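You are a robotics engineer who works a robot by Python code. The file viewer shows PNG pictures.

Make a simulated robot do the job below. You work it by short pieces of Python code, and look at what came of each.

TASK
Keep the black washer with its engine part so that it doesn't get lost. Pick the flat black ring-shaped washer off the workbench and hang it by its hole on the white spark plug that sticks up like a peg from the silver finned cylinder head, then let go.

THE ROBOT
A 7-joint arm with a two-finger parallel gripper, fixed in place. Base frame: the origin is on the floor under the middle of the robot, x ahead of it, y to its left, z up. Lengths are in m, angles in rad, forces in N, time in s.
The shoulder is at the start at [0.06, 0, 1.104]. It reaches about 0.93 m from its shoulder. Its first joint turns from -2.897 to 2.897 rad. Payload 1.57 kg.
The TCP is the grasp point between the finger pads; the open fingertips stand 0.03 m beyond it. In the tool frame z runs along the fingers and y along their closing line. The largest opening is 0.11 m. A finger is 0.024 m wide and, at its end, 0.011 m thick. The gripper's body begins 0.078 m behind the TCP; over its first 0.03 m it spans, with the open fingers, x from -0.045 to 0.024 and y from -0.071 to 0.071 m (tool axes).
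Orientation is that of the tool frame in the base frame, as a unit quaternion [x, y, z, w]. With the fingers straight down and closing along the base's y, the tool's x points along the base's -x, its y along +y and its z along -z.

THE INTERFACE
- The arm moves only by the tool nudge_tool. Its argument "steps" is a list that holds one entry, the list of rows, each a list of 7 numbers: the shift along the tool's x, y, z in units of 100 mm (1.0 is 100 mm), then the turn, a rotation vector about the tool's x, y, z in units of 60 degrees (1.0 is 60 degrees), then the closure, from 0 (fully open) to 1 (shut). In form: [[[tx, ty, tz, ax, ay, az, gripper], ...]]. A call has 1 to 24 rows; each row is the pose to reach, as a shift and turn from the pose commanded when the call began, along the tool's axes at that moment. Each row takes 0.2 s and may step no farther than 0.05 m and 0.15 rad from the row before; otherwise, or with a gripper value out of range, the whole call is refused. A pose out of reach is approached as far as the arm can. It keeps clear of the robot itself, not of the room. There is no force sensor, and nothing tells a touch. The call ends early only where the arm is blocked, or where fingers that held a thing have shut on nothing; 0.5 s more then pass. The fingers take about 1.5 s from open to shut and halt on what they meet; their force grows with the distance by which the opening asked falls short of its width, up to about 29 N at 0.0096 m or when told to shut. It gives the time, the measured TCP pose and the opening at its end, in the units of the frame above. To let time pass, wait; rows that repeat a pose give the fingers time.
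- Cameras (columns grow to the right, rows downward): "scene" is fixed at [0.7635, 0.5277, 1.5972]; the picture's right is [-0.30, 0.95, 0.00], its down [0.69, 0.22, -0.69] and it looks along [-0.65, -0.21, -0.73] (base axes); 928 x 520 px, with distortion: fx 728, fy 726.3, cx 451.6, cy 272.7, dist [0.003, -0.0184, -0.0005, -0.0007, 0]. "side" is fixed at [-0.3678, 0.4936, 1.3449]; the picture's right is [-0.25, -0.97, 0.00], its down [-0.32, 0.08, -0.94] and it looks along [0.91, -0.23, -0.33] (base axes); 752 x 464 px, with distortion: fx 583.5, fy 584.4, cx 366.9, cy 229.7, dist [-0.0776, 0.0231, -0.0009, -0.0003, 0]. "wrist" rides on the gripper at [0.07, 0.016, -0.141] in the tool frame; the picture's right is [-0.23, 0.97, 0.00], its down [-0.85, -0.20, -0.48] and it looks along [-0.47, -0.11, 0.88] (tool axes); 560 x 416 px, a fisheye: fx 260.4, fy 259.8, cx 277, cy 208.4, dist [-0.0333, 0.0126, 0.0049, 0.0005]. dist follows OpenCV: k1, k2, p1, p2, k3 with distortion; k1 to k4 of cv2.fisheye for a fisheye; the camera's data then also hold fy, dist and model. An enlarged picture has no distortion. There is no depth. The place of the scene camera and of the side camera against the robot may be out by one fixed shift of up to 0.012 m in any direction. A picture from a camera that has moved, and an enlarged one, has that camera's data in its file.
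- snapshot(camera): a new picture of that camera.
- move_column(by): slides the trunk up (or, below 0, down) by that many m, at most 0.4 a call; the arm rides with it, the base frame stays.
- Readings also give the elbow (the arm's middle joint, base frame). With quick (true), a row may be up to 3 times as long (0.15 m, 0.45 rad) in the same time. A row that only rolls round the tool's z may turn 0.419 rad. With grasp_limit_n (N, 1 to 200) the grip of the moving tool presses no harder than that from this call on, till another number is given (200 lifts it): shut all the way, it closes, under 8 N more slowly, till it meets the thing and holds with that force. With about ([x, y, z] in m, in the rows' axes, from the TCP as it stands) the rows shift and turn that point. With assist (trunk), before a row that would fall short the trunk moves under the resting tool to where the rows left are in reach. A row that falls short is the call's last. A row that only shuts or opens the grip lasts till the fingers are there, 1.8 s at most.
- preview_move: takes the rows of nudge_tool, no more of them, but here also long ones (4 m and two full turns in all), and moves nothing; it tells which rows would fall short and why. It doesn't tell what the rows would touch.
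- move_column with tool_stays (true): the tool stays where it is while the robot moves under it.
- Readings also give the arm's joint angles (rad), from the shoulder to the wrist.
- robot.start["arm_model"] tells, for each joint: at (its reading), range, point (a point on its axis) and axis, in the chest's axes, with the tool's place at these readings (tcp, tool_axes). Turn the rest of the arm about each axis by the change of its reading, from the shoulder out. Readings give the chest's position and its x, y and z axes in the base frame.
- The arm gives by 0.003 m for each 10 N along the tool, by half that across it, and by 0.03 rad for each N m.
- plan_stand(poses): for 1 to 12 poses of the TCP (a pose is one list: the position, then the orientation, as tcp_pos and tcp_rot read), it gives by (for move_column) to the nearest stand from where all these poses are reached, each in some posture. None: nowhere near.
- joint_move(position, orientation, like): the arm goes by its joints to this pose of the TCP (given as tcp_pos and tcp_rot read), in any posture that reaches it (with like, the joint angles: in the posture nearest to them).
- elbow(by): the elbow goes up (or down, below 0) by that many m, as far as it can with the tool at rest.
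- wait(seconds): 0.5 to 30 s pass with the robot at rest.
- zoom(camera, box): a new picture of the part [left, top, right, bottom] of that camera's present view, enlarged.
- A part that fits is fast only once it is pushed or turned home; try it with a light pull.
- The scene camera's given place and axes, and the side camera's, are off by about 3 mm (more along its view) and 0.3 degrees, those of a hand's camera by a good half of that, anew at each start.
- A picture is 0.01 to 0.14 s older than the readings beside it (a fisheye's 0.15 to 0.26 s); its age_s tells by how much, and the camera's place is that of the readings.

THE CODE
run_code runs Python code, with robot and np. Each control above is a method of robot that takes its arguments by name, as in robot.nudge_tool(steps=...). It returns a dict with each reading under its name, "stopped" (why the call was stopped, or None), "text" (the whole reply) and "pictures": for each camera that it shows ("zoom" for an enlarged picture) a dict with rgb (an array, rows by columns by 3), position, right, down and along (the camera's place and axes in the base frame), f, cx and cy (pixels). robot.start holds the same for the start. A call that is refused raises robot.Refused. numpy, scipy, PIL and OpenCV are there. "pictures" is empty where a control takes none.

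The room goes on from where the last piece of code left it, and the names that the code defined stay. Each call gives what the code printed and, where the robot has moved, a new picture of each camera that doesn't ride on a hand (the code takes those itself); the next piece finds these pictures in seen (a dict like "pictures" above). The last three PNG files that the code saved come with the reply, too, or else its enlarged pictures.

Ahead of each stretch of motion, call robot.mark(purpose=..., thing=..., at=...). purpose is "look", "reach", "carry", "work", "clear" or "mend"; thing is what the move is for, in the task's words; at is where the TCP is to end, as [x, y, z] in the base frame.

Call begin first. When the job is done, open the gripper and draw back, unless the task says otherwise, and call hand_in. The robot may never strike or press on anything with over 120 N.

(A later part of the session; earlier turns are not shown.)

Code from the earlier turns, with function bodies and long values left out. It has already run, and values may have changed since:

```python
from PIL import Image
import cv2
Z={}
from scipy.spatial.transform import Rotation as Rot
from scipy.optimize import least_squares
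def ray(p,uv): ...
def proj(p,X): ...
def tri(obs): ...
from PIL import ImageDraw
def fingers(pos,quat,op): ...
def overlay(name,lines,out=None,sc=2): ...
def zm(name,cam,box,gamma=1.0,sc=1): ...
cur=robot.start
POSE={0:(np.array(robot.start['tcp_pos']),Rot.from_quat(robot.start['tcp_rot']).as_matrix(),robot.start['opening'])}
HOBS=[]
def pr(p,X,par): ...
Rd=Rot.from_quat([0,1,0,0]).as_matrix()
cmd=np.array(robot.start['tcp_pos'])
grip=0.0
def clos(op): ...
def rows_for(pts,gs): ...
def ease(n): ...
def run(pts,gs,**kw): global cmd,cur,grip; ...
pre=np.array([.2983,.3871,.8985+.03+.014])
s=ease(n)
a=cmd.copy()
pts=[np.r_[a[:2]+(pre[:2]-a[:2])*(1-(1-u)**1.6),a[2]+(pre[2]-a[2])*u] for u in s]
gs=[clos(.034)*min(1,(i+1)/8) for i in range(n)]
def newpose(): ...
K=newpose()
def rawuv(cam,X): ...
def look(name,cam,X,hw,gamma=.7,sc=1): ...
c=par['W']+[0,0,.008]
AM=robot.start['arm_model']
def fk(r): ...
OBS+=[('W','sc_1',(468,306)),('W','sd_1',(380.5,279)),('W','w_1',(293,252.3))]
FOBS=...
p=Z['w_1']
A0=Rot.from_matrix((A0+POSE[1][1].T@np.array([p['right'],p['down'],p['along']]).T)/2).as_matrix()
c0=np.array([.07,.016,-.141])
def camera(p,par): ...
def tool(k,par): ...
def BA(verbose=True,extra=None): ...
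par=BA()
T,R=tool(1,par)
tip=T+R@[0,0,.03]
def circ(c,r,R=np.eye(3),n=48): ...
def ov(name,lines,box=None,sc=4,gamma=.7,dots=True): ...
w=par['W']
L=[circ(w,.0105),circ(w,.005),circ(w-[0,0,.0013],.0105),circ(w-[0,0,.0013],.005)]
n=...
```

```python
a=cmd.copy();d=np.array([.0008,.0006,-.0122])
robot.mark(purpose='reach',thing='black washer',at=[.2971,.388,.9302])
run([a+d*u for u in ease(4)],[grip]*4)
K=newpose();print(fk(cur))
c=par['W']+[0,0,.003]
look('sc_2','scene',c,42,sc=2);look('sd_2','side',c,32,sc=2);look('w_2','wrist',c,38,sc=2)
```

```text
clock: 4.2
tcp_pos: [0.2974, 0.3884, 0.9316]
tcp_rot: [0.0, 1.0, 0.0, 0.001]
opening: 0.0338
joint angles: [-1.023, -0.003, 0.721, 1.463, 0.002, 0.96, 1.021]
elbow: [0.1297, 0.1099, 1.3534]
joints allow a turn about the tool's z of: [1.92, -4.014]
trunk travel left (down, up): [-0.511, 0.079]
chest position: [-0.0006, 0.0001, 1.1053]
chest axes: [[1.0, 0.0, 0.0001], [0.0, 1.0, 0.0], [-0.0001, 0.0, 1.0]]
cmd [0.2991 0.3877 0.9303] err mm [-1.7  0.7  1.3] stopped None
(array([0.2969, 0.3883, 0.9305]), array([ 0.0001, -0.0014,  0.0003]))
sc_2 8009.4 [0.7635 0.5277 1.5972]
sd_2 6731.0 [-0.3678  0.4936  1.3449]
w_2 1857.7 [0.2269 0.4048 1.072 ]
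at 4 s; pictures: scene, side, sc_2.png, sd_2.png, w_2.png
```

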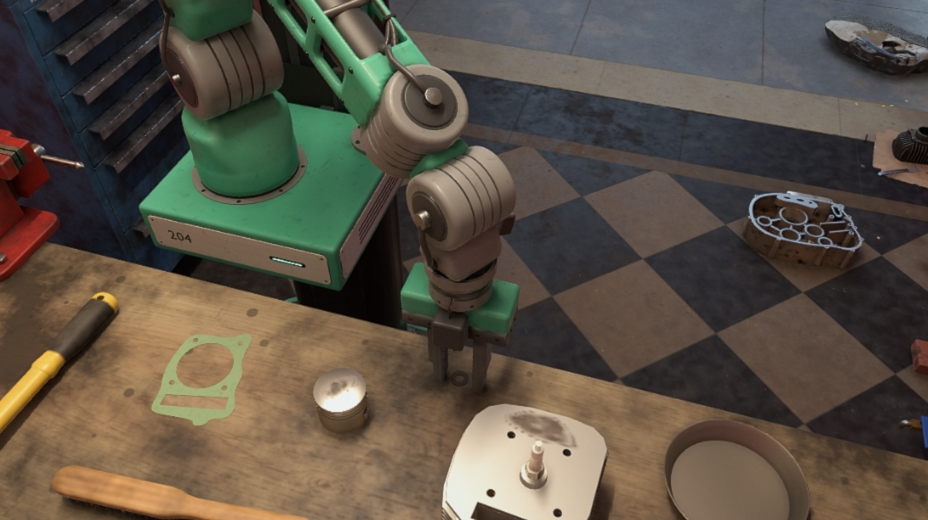

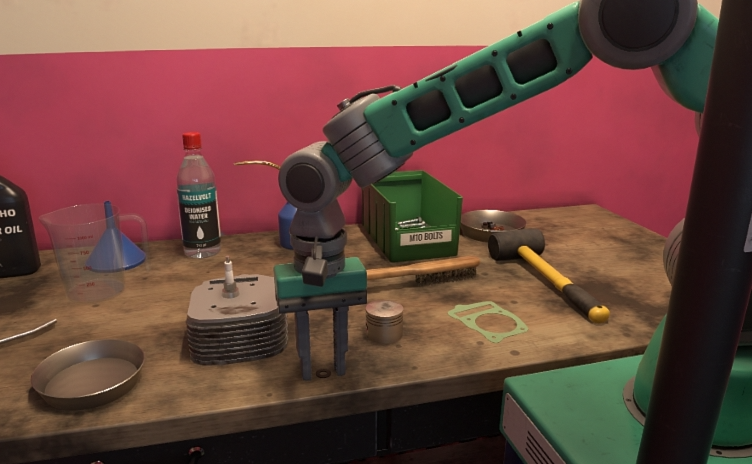

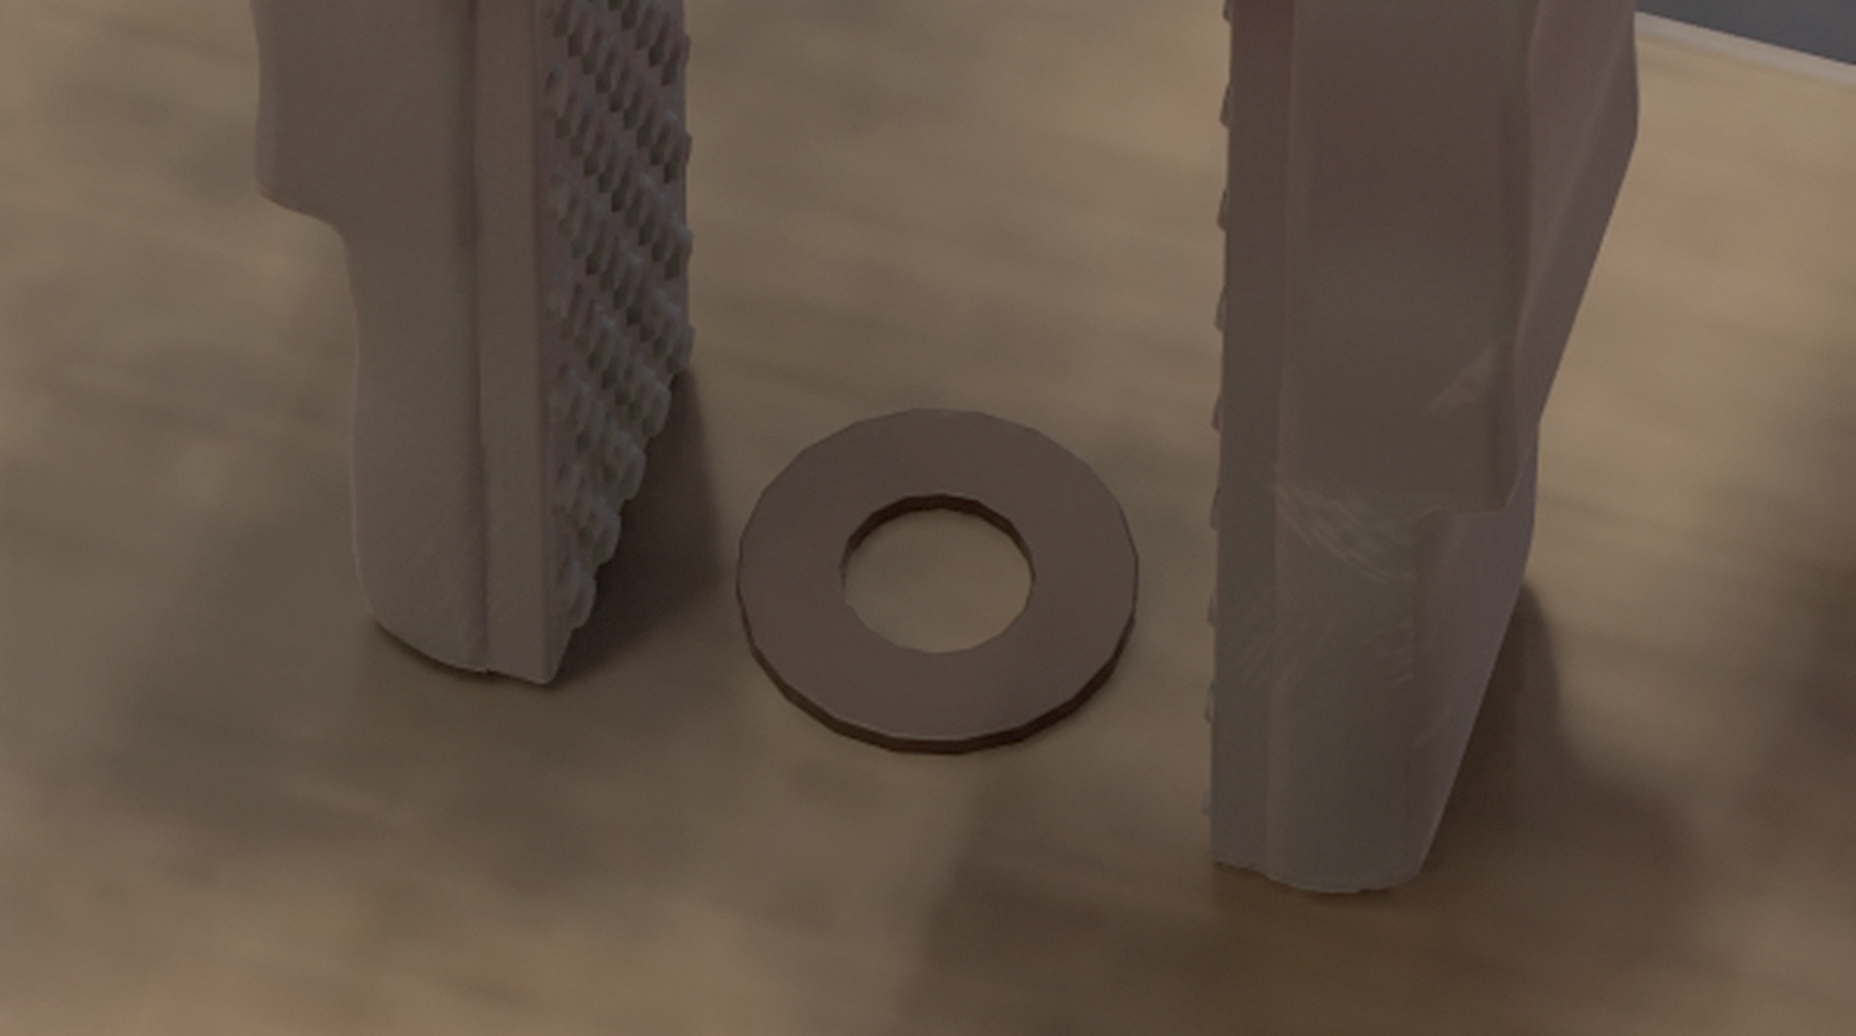

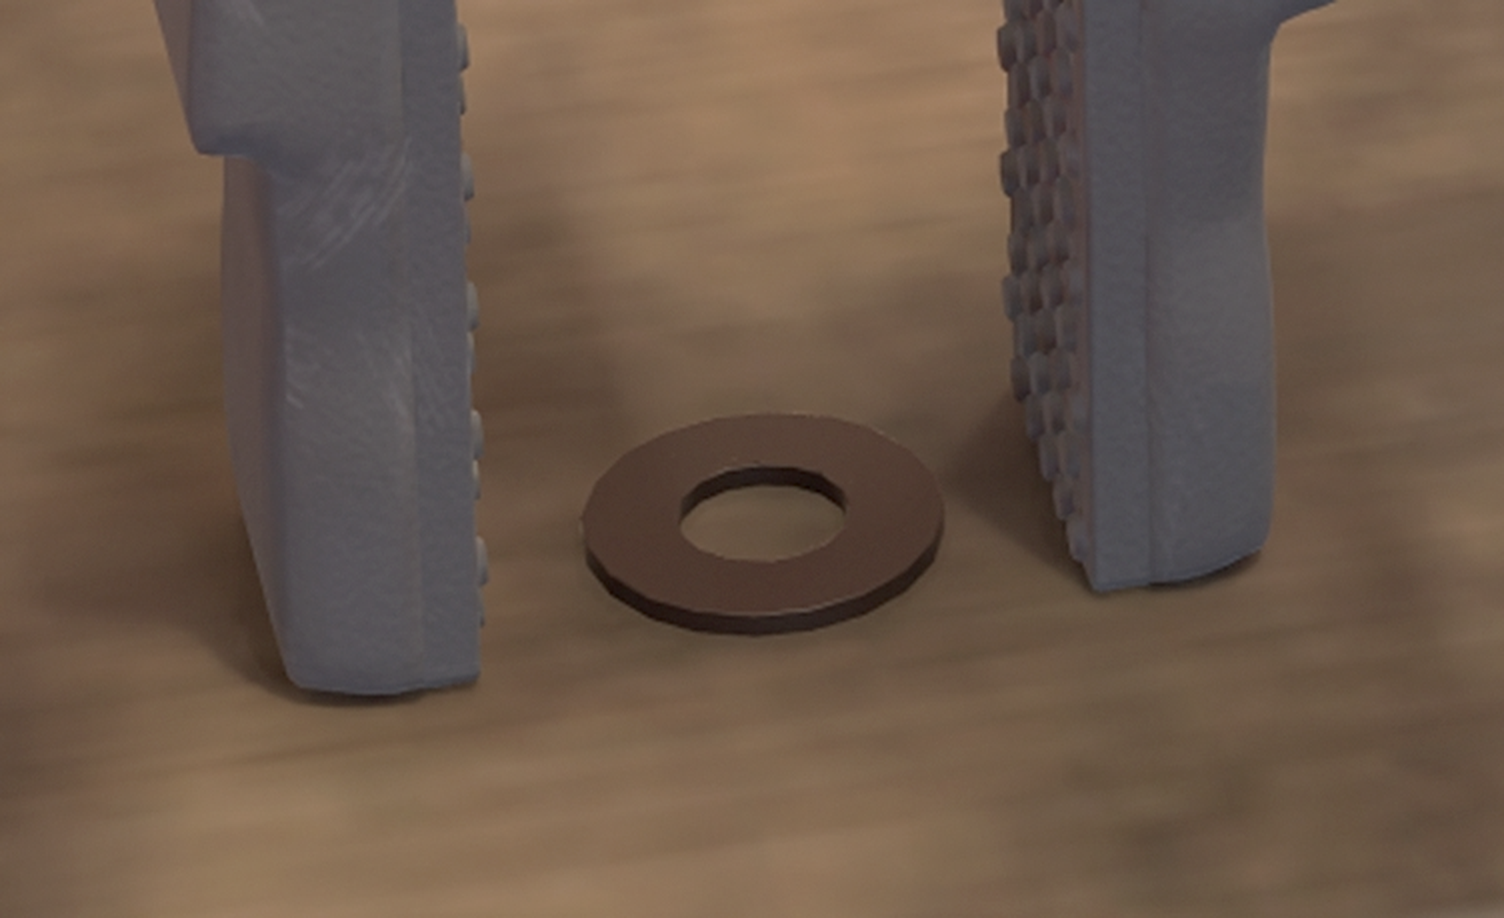

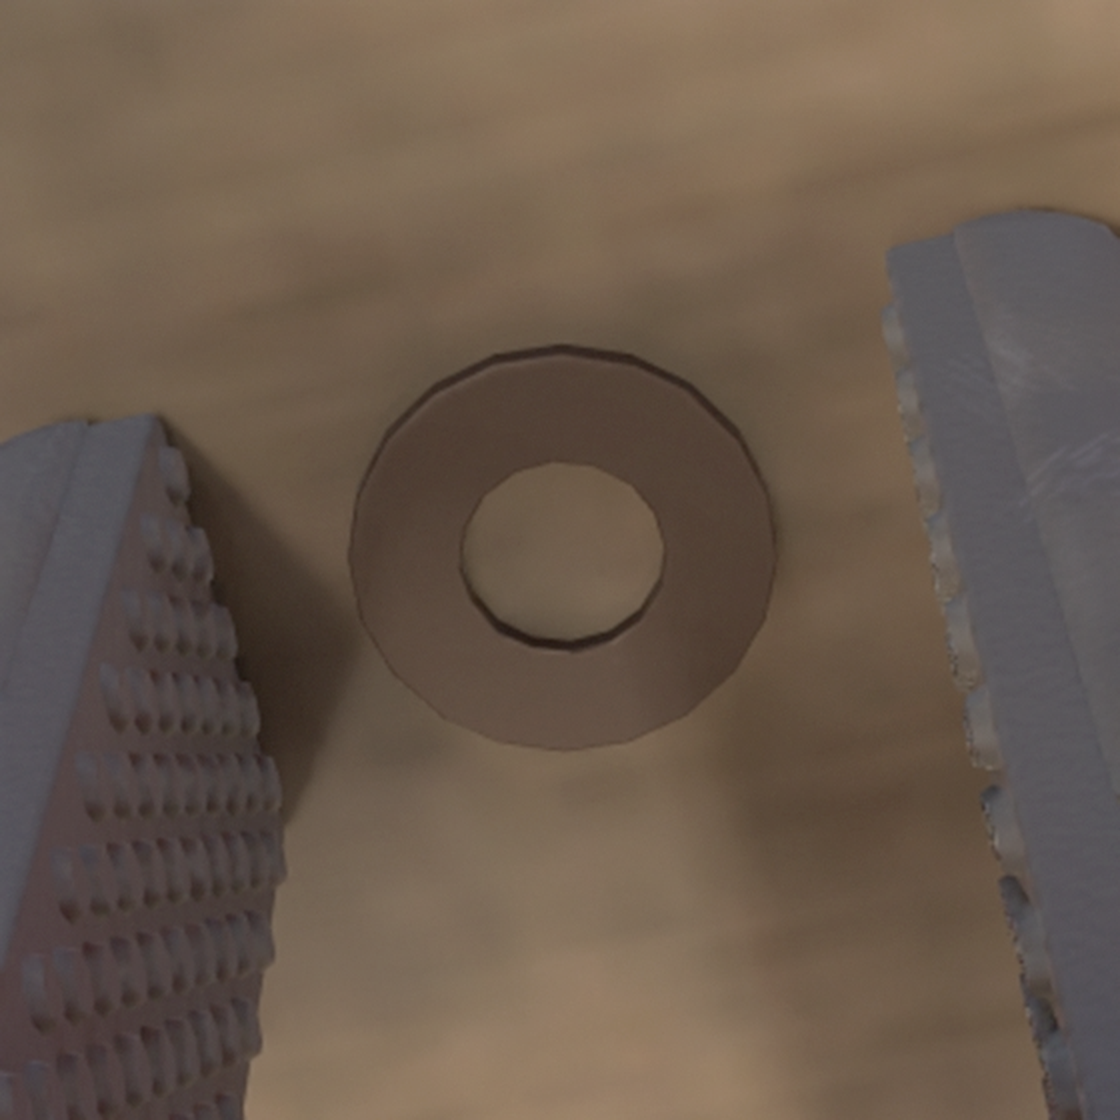

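```python
h=lambda u,v:((u+.5)/2-.5,(v+.5)/2-.5)
OBS[:]=[o for o in OBS if o[1] not in('sc_1','sd_1')]+[('W','sc_1',(467.6,305.6)),('W','sd_1',(380,278.6))]
OBS+=[('W','sc_2',h(938,573)),('W','sd_2',h(763,513)),('W','w_2',h(563,557))]
FOBS+=[((-1,-1),'sc_2',h(551,686)),((-1,1),'sc_2',h(1210,862)),((1,1),'sd_2',h(481,681)),((1,-1),'sd_2',h(1094,591)),((1,-1),'w_2',h(157,413)),((1,1),'w_2',h(886,250))]
par=BA()
T,R=tool(2,par);print('tool',T,Rot.from_matrix(R@Rd.T).as_rotvec());tip=T+R@[0,0,.03];print('W-tip',(par['W']-tip)*1000,'tip over bench',(tip[2]-par['zb'][0])*1000)
```

```text
W w_1 [-0.5055  1.4854]
1 -1 sd_fR [-0.2351  1.0935]
-1 -1 sd_fR [ 0.8793 -1.9198]
-1 -1 w_fR [ 1.0245 -1.8245]
-1 -1 sc_1 [-1.483   0.6831]
-1 1 sc_1 [-1.3068  1.394 ]
1 1 sd_1 [-0.4213 -3.3249]
-1 1 sc_2 [-0.3799 -1.6169]
cost 21.77581199757319 86
scene [-3.43 -0.49 -7.22 -3.43 -0.26  0.73] [2.18 1.2  2.02 1.06 2.34 1.55]
side [ 1.02  4.34 -3.05  1.62  0.83 -0.78] [1.99 1.15 1.53 0.98 1.76 1.5 ]
wrist [-1.64 -0.11  2.51 -0.76 -2.32  0.05] [0.39 0.21 0.55 1.05 1.87 0.98]
fing [11.65  0.72 29.99] [0.08 0.14 0.1 ]
zb [900.52] [0.62]
pose0 [-0.47  0.54  0.47 -0.18  0.39 -0.09 -0.04] [0.56 0.5  0.67 1.08 1.35 1.3  0.28]
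pose1 [ 0.34 -0.61  0.22 -0.67 -1.15  0.49 -0.17] [0.49 0.47 0.52 1.45 1.47 1.44 0.25]
pose2 [ 0.15  0.04 -0.59 -0.22  0.29 -0.18  0.28] [0.49 0.48 0.54 1.45 1.49 1.42 0.25]
W [297.13 387.93 902.  ] [0.5  0.47 0.55]
P [ 428.4   499.42 1030.09] [0.74 0.6  0.59]
h1 [391.83 469.18 970.38] [0.62 0.54 0.55]
h2 [394.51 524.3  970.38] [0.64 0.62 0.56]
h3 [455.61 466.42 970.12] [0.76 0.58 0.6 ]
tool [0.2976 0.3884 0.931 ] [-0.0002 -0.0017 -0.0002]
W-tip [-0.4769 -0.4986  0.991 ] tip over bench 0.48886904190248437
at 4 s; pictures: none, as the robot has not moved
```

```python
robot.mark(purpose='reach',thing='black washer',at=[.2973,.3881,.9305])
b=cmd+[-.0002,-.0003,-.0005]
run([b,b],[grip,1.0],grasp_limit_n=6)
K=newpose();print(fk(cur))
c=par['W']+[0,0,.003]
look('sc_3','scene',c,42);look('sd_3','side',c,32);look('w_3','wrist',c,38)
```

```text
clock: 6.3
tcp_pos: [0.2979, 0.3884, 0.9316]
tcp_rot: [0.0, 1.0, 0.0, 0.0]
opening: 0.0187
joint angles: [-1.021, -0.002, 0.721, 1.459, 0.0, 0.963, 1.021]
elbow: [0.1297, 0.1099, 1.3534]
joints allow a turn about the tool's z of: [1.92, -4.014]
trunk travel left (down, up): [-0.511, 0.079]
chest position: [-0.0006, -0.0, 1.1053]
chest axes: [[1.0, 0.0, 0.0001], [0.0, 1.0, 0.0], [-0.0001, 0.0, 1.0]]
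cmd [0.2989 0.3874 0.9298] err mm [-1.   1.   1.8] stopped None
(array([0.2977, 0.3886, 0.9314]), array([ 0.0007, -0.0004, -0.0001]))
sc_3 8009.4 [0.7635 0.5277 1.5972]
sd_3 6731.0 [-0.3678  0.4936  1.3449]
w_3 1857.7 [0.2294 0.4042 1.0709]
at 6 s; pictures: scene, side, sc_3.png, sd_3.png, w_3.png
```

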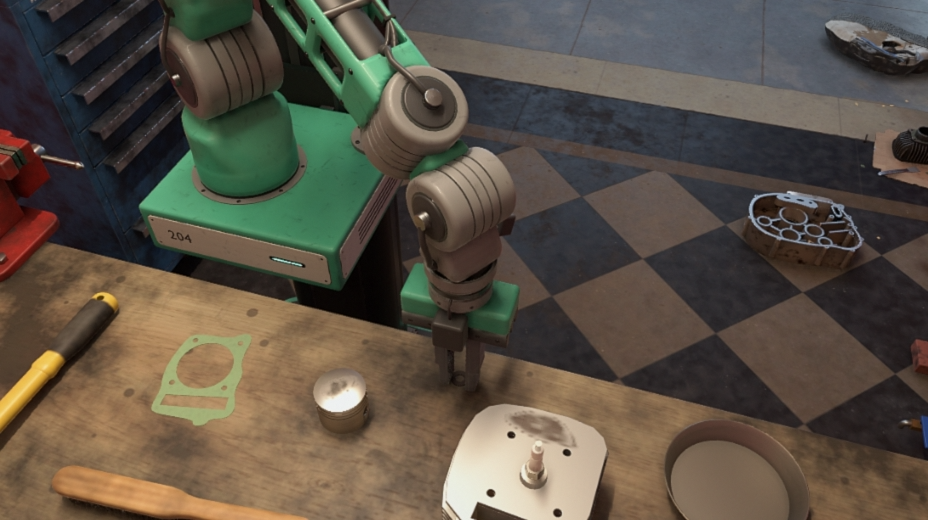

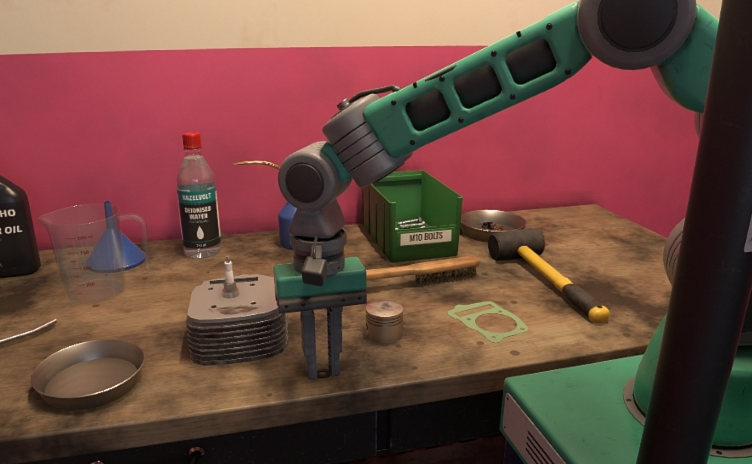

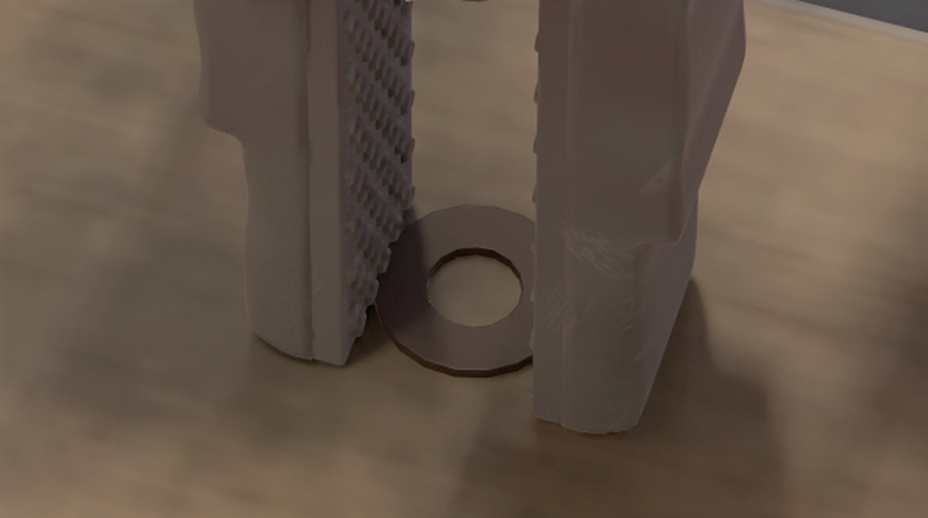

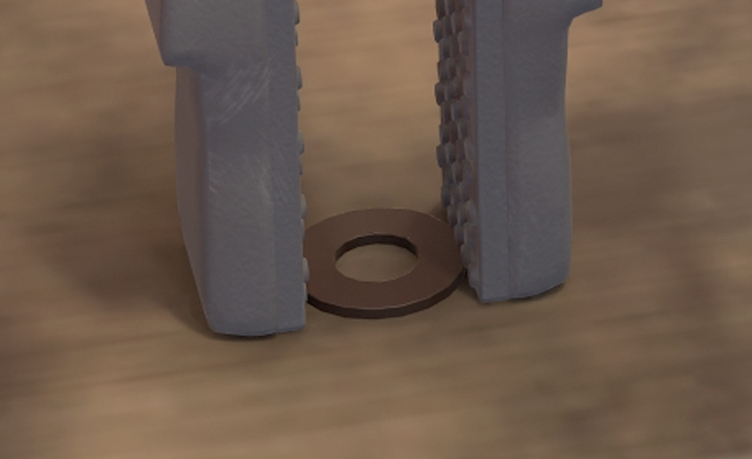

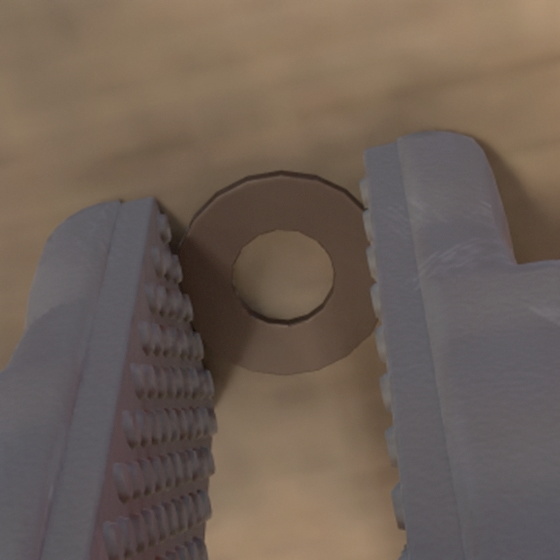

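```python
robot.mark(purpose='carry',thing='black washer',at=[.4289,.4994,1.052])
P0=cmd.copy();P3=np.array([.4307,.4988,1.0697]);P1=P0+[0,0,.17];P2=P3+[-.015,-.012,.055]
u=np.linspace(0,1,400)[:,None];B=(1-u)**3*P0+3*u*(1-u)**2*P1+3*u*u*(1-u)*P2+u**3*P3
sl=np.r_[0,np.cumsum(np.linalg.norm(np.diff(B,axis=0),axis=1))]
pts=[np.array([np.interp(e*sl[-1],sl,B[:,j]) for j in range(3)]) for e in ease(16)]
print(np.array(pts))
run(pts,[1.0]*16)
K=newpose();print(fk(cur))
c=par['P']+[0,0,.004]
look('sc_4','scene',c,50,sc=2);look('sd_4','side',c,32,sc=2);look('w_4','wrist',c,38,sc=2)
```

```text
[[0.2989 0.3874 0.933 ]
 [0.2991 0.3876 0.9422]
 [0.2999 0.3883 0.9564]
 [0.3019 0.39   0.9746]
 [0.3058 0.3933 0.9958]
 [0.3124 0.3989 1.0186]
 [0.3223 0.4073 1.0412]
 [0.3355 0.4185 1.0618]
 [0.3515 0.4321 1.0784]
 [0.3693 0.4472 1.0899]
 [0.3874 0.4625 1.0954]
 [0.404  0.4766 1.0949]
 [0.4174 0.4878 1.0891]
 [0.4259 0.4949 1.0804]
 [0.4298 0.498  1.0727]
 [0.4307 0.4988 1.0697]]
clock: 9.8
tcp_pos: [0.4305, 0.5, 1.0695]
tcp_rot: [0.0, 1.0, 0.0, 0.0]
opening: 0.0187
joint angles: [-0.93, 0.71, 0.246, 0.625, -0.028, 1.56, 0.958]
elbow: [0.2097, 0.2025, 1.2781]
joints allow a turn about the tool's z of: [2.618, -4.538]
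trunk travel left (down, up): [-0.511, 0.079]
chest position: [-0.0004, -0.0003, 1.102]
chest axes: [[1.0, 0.0, -0.0001], [0.0, 1.0, -0.0003], [0.0001, 0.0003, 1.0]]
cmd [0.4307 0.4988 1.0697] err mm [-0.2  1.2 -0.2] stopped None
(array([0.4296, 0.4992, 1.0708]), array([ 0.0005, -0.    , -0.0001]))
sc_4 6712.9 [0.7635 0.5277 1.5972]
sd_4 6758.4 [-0.3678  0.4936  1.3449]
w_4 1848.4 [0.3595 0.5174 1.2108]
at 10 s; pictures: scene, side, sc_4.png, sd_4.png, w_4.png
```

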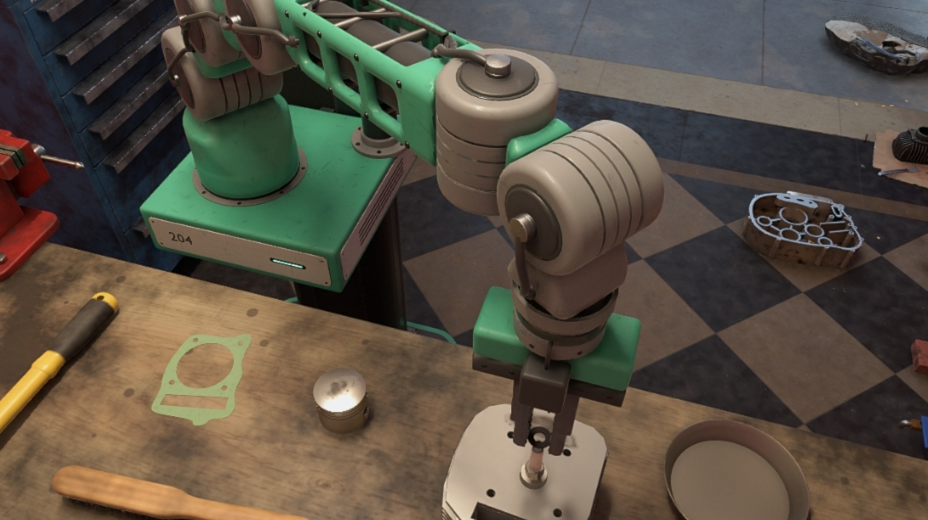

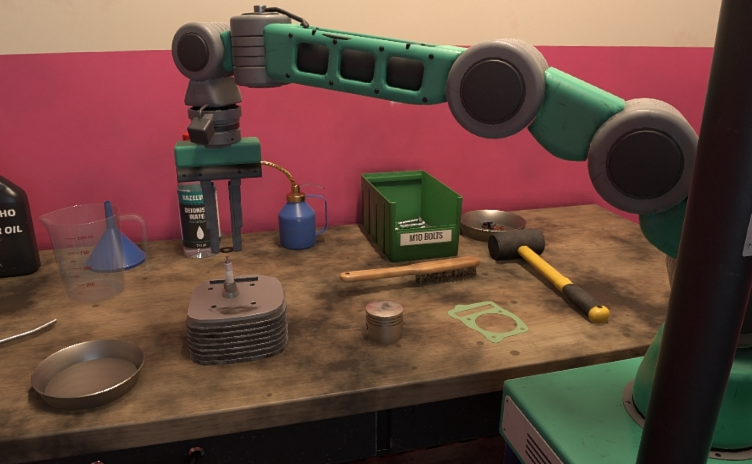

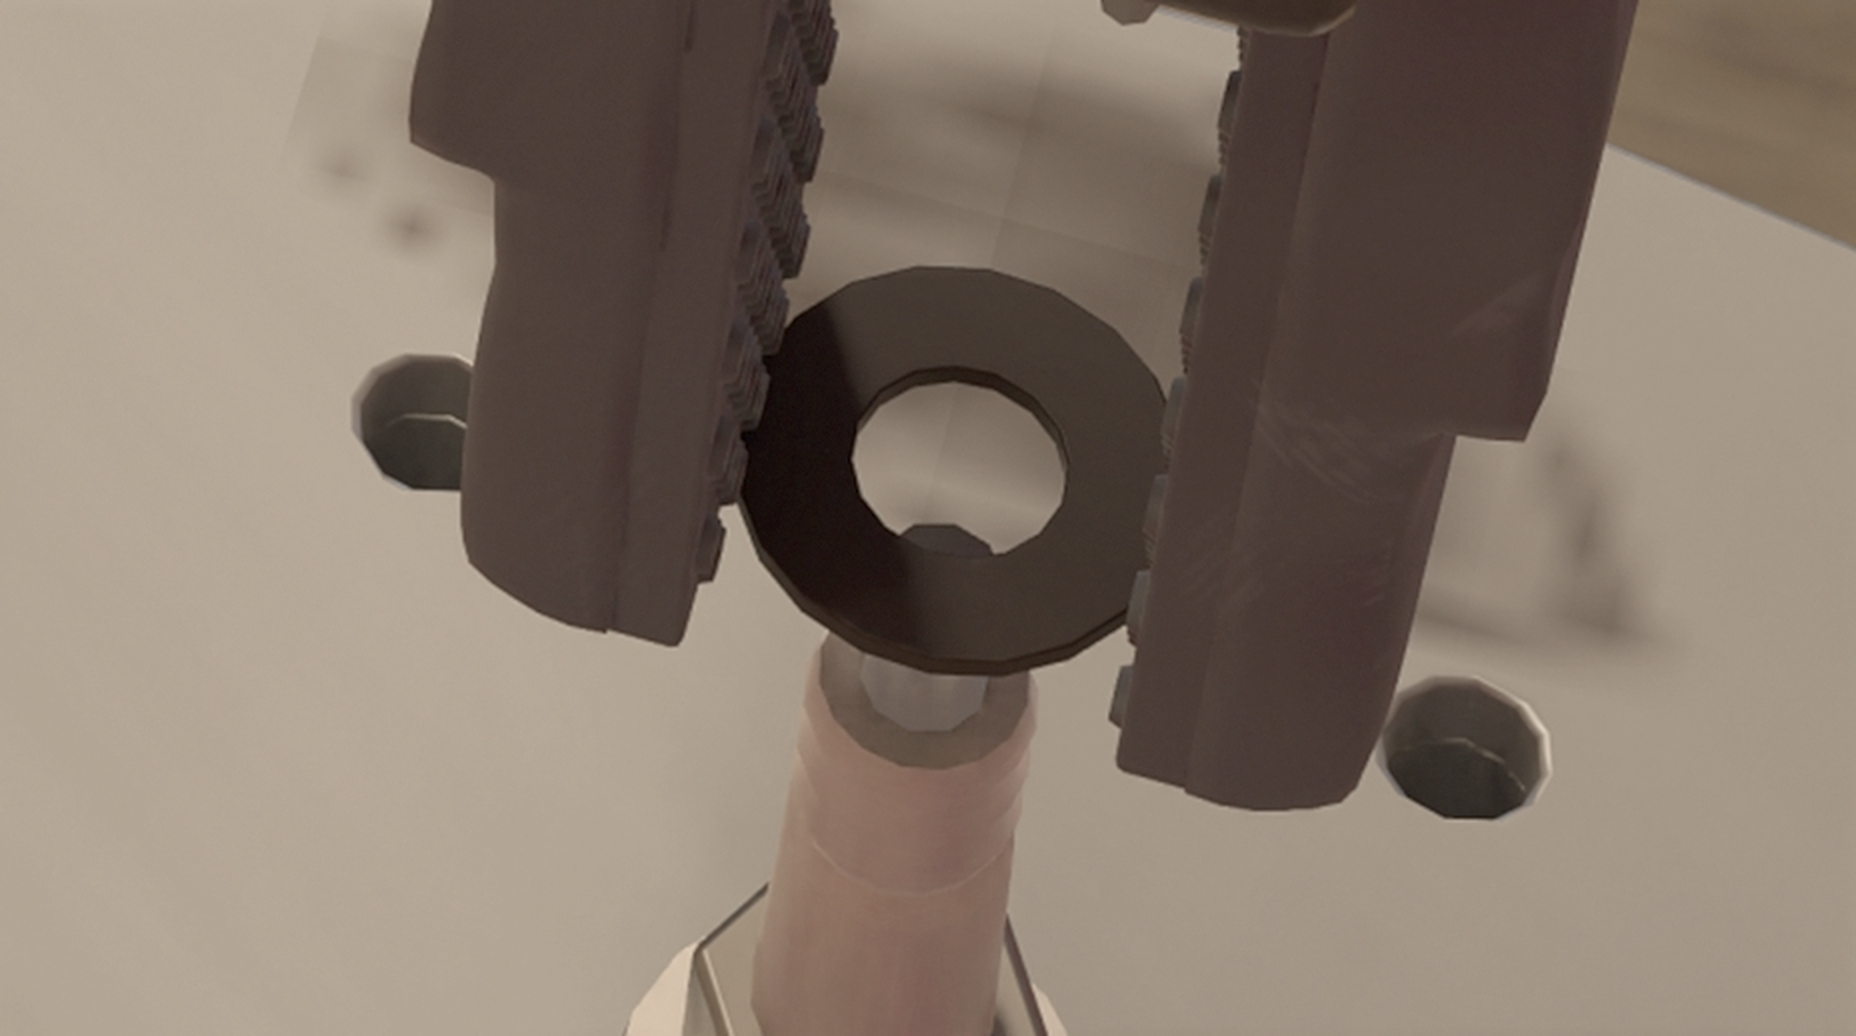

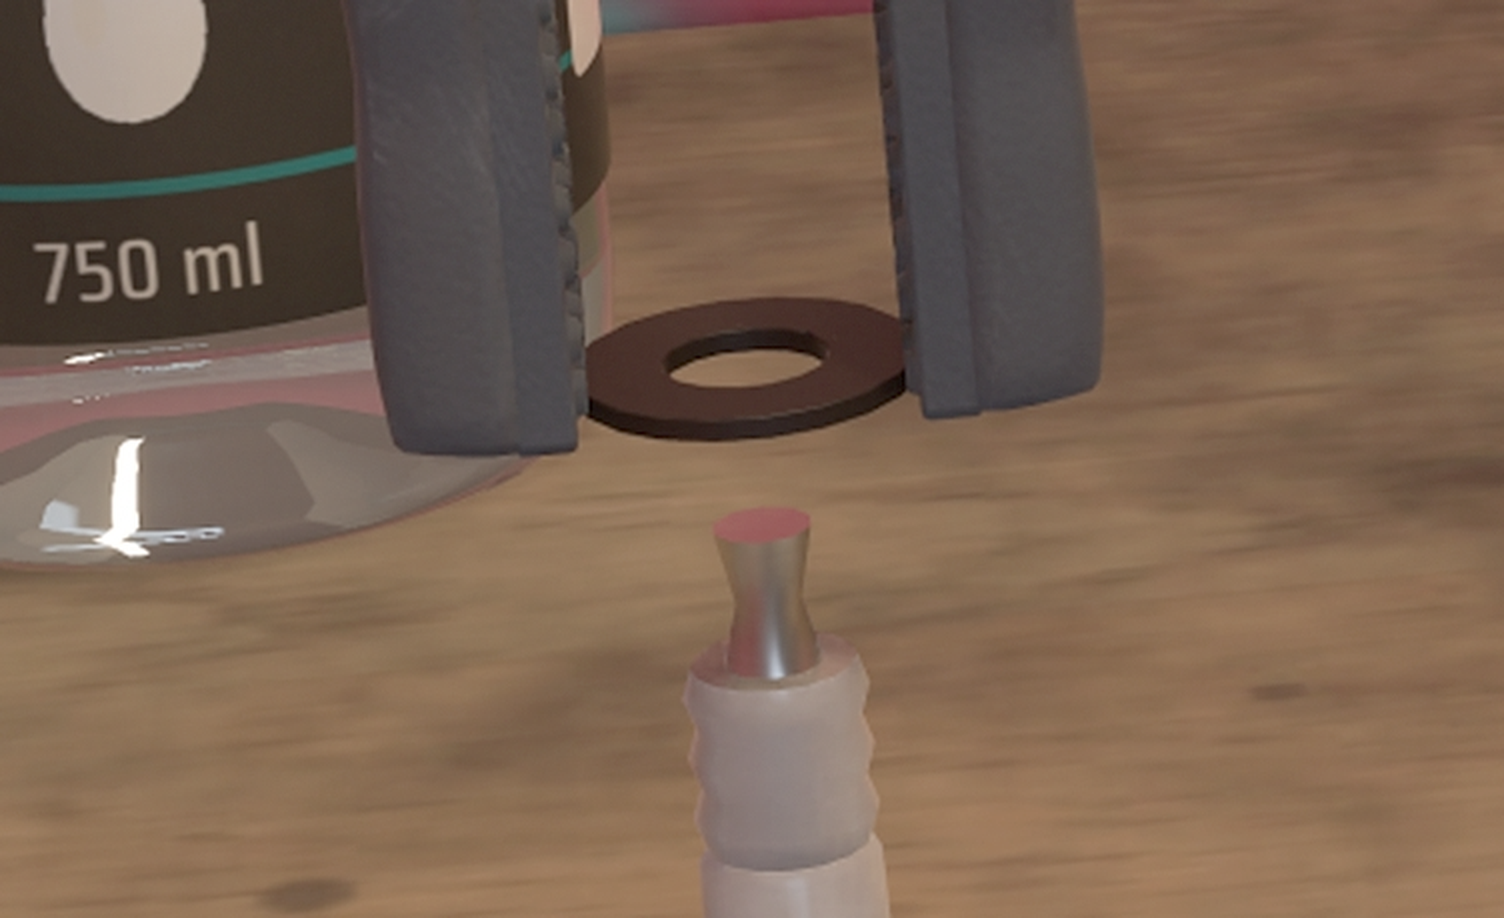

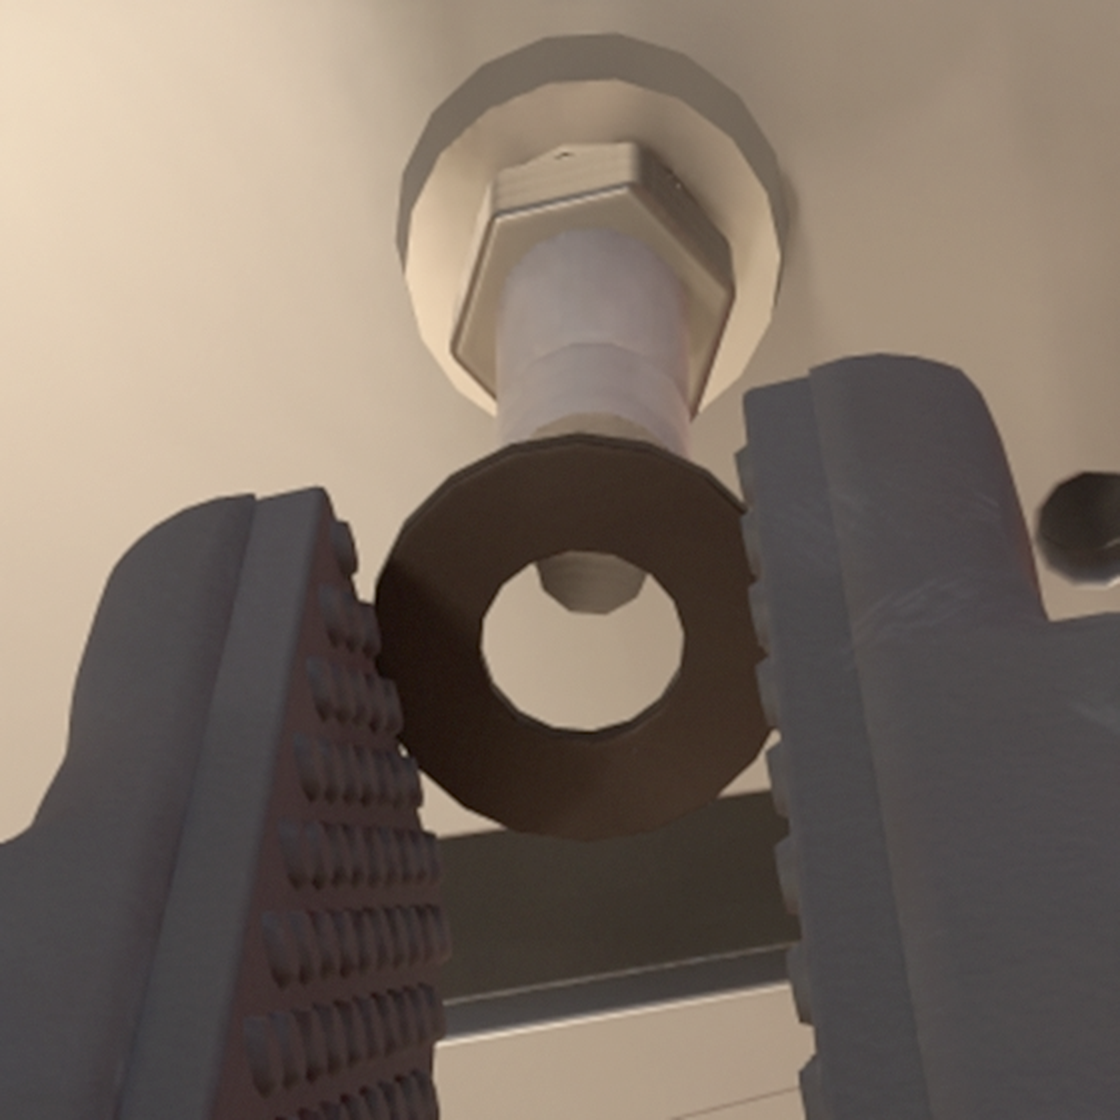

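```python
def tri2(obs):
    A=np.zeros((3,3));b=np.zeros(3);rs=[]
    for pn,uv in obs:
        p=Z[pn];o,M=camera(p,par);d=M@[(uv[0]-p['cx'])/p['f'],(uv[1]-p['cy'])/p['f'],1];d/=np.linalg.norm(d)
        M=np.eye(3)-np.outer(d,d);A+=M;b+=M@o;rs.append((o,M))
    X=np.linalg.solve(A,b);return X,[round(float(np.linalg.norm(M@(X-o))*1000),2) for o,M in rs]
OBS+=[('W4','sc_4',h(961,462)),('W4','sd_4',h(747,358)),('W4','w_4',h(583,647)),('P','sd_4',h(761.5,525)),('P','w_4',h(592,561))]
FOBS+=[((-1,-1),'sc_4',h(681,647)),((-1,1),'sc_4',h(1115,770)),((1,1),'sd_4',h(578,450)),((1,-1),'sd_4',h(924,420)),((1,-1),'w_4',h(325,485)),((1,1),'w_4',h(743,391))]
par=BA()
print('W4-P',(par['W4']-par['P'])*1000)
print(tri2([('sc_4',h(961,462)),('sd_4',h(747,358))])[0]-tri2([('sc_p',(488.5,127)),('sd_4',h(761.5,525))])[0])
S,e=tri2([('sc_4',h(925,672)),('sd_4',h(775,661))]);print('shoulder',S,e,(S-par['P'])*1000)
w=par['W4'];L=[circ(w,.0104),circ(w,.005),circ(par['P'],.003),circ(S,.005)]
for n in['sc_4','sd_4','w_4']:ov(n,L,sc=3)
```

```text
P sc_p [1.3722 0.6054]
W w_1 [-0.3979  1.4736]
P w_4 [-2.3445  0.3966]
1 -1 sd_fR [-0.1585  1.2047]
-1 -1 sd_fR [ 0.9198 -1.9256]
-1 -1 w_fR [ 1.3452 -1.6527]
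1 1 w_fL [ 1.2199 -0.4446]
-1 -1 sc_1 [-1.4303  0.6515]
-1 1 sc_1 [-1.219   1.3907]
1 1 sd_1 [-0.5877 -3.3546]
1 1 w_1 [-0.2384 -1.061 ]
-1 1 sc_2 [-0.3252 -1.6115]
-1 -1 sc_4 [-1.4015  0.4532]
-1 1 sc_4 [-0.4528 -1.0898]
1 1 sd_4 [1.3646 0.3749]
1 -1 sd_4 [ 1.2682 -0.5685]
1 -1 w_4 [ 1.0366 -0.1976]
cost 37.134982749603004 105
scene [-2.33 -0.53 -6.73 -3.02  0.18  0.59] [1.73 1.01 1.79 1.   2.17 1.4 ]
side [ 0.38  4.31 -2.64  1.82  1.01 -0.49] [1.76 1.1  1.47 0.96 1.69 1.4 ]
wrist [-1.57 -0.1   2.3  -0.61 -2.14 -0.  ] [0.36 0.2  0.47 1.03 1.83 0.94]
fing [11.68  0.78 29.99] [0.07 0.12 0.1 ]
zb [900.19] [0.59]
pose0 [-0.36  0.58  0.53  0.28  0.37  0.04 -0.02] [0.52 0.45 0.58 1.06 1.34 1.25 0.26]
pose1 [ 0.49 -0.49 -0.04 -0.6  -1.18  0.51 -0.25] [0.44 0.42 0.47 1.45 1.47 1.44 0.22]
pose2 [ 0.3   0.17 -0.86 -0.21  0.27 -0.15  0.2 ] [0.44 0.42 0.49 1.45 1.49 1.42 0.22]
pose3 [ 0.  0.  0.  0. -0.  0.  0.] [0.8 0.8 0.8 1.5 1.5 1.5 0.4]
pose4 [-0.42 -0.3   0.47 -1.16  0.17 -0.2   0.16] [0.54 0.47 0.47 1.47 1.47 1.44 0.23]
W [297.28 388.04 901.7 ] [0.45 0.42 0.5 ]
P [ 428.84  499.82 1029.97] [0.54 0.47 0.48]
h1 [392.14 469.38 970.14] [0.47 0.44 0.46]
h2 [394.81 524.58 970.15] [0.49 0.49 0.48]
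h3 [456.02 466.62 969.87] [0.56 0.47 0.51]
W4 [ 428.97  499.68 1040.96] [0.54 0.47 0.48]
W4-P [ 0.1288 -0.1362 10.9885]
[0.0002 0.0001 0.011 ]
shoulder [0.4285 0.4996 1.0211] [0.02, 0.02] [-0.316  -0.1909 -8.8859]
sc_4 [337, 102, 622, 412]
sd_4 [256, 118, 490, 375]
w_4 [155, 173, 428, 449]
at 10 s; pictures: sc_4_o.png, sd_4_o.png, w_4_o.png
```

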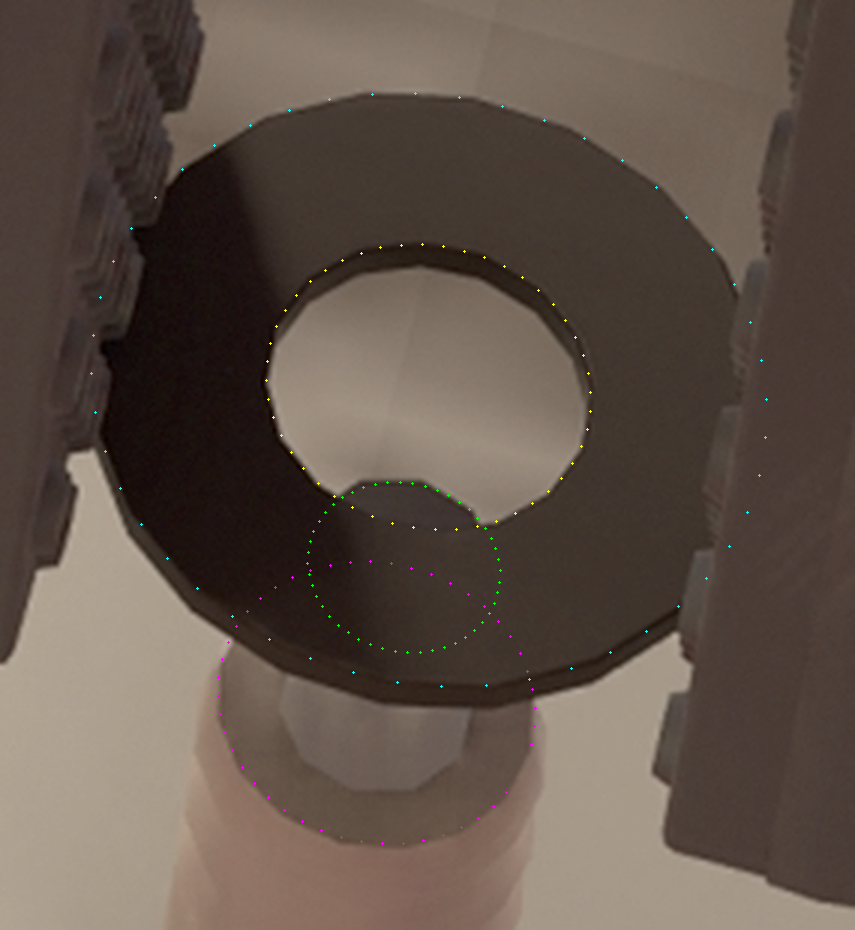

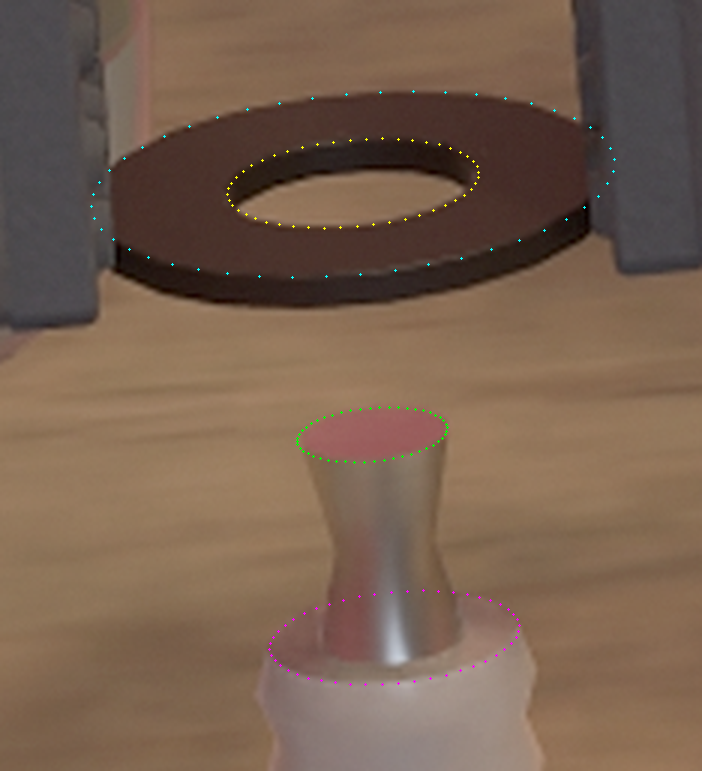

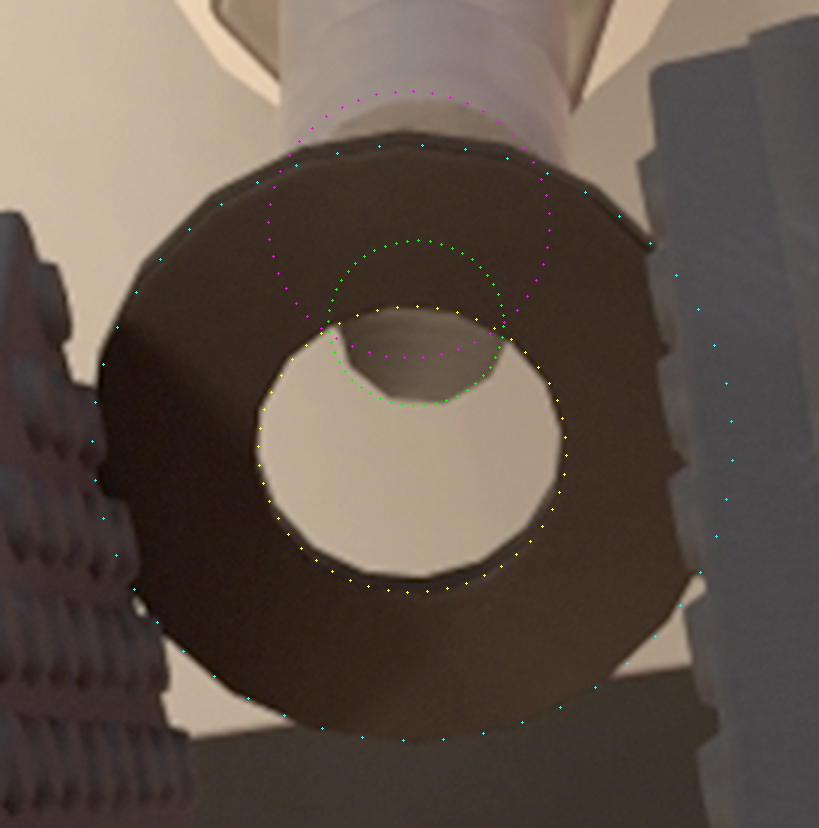

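```python
robot.mark(purpose='carry',thing='black washer',at=[.4299,.4998,1.052])
a=cmd.copy();d=np.array([-.0002,0.0001,-.0179])
run([a+d*u for u in ease(6)],[1.0]*6)
K=newpose();print(fk(cur))
c=par['P']+[0,0,-.006]
look('sc_5','scene',c,50,sc=2);look('sd_5','side',c,32,sc=2);look('w_5','wrist',c,38,sc=2)
```

```text
clock: 11.3
tcp_pos: [0.4282, 0.4993, 1.0524]
tcp_rot: [0.0, 1.0, 0.0, 0.0]
opening: 0.0187
joint angles: [-0.934, 0.688, 0.283, 0.658, -0.002, 1.513, 0.935]
elbow: [0.2093, 0.198, 1.2788]
joints allow a turn about the tool's z of: [2.793, -4.712]
trunk travel left (down, up): [-0.511, 0.079]
chest position: [-0.0004, -0.0002, 1.1019]
chest axes: [[1.0, 0.0, -0.0001], [0.0, 1.0, -0.0003], [0.0001, 0.0003, 1.0]]
cmd [0.4305 0.4989 1.0518] err mm [-2.3  0.4  0.6] stopped None
(array([0.4287, 0.499 , 1.0529]), array([-0.0004,  0.0004,  0.0009]))
sc_5 6712.9 [0.7635 0.5277 1.5972]
sd_5 6758.4 [-0.3678  0.4936  1.3449]
w_5 1857.7 [0.3586 0.516  1.1929]
at 11 s; pictures: scene, side, sc_5.png, sd_5.png, w_5.png
```

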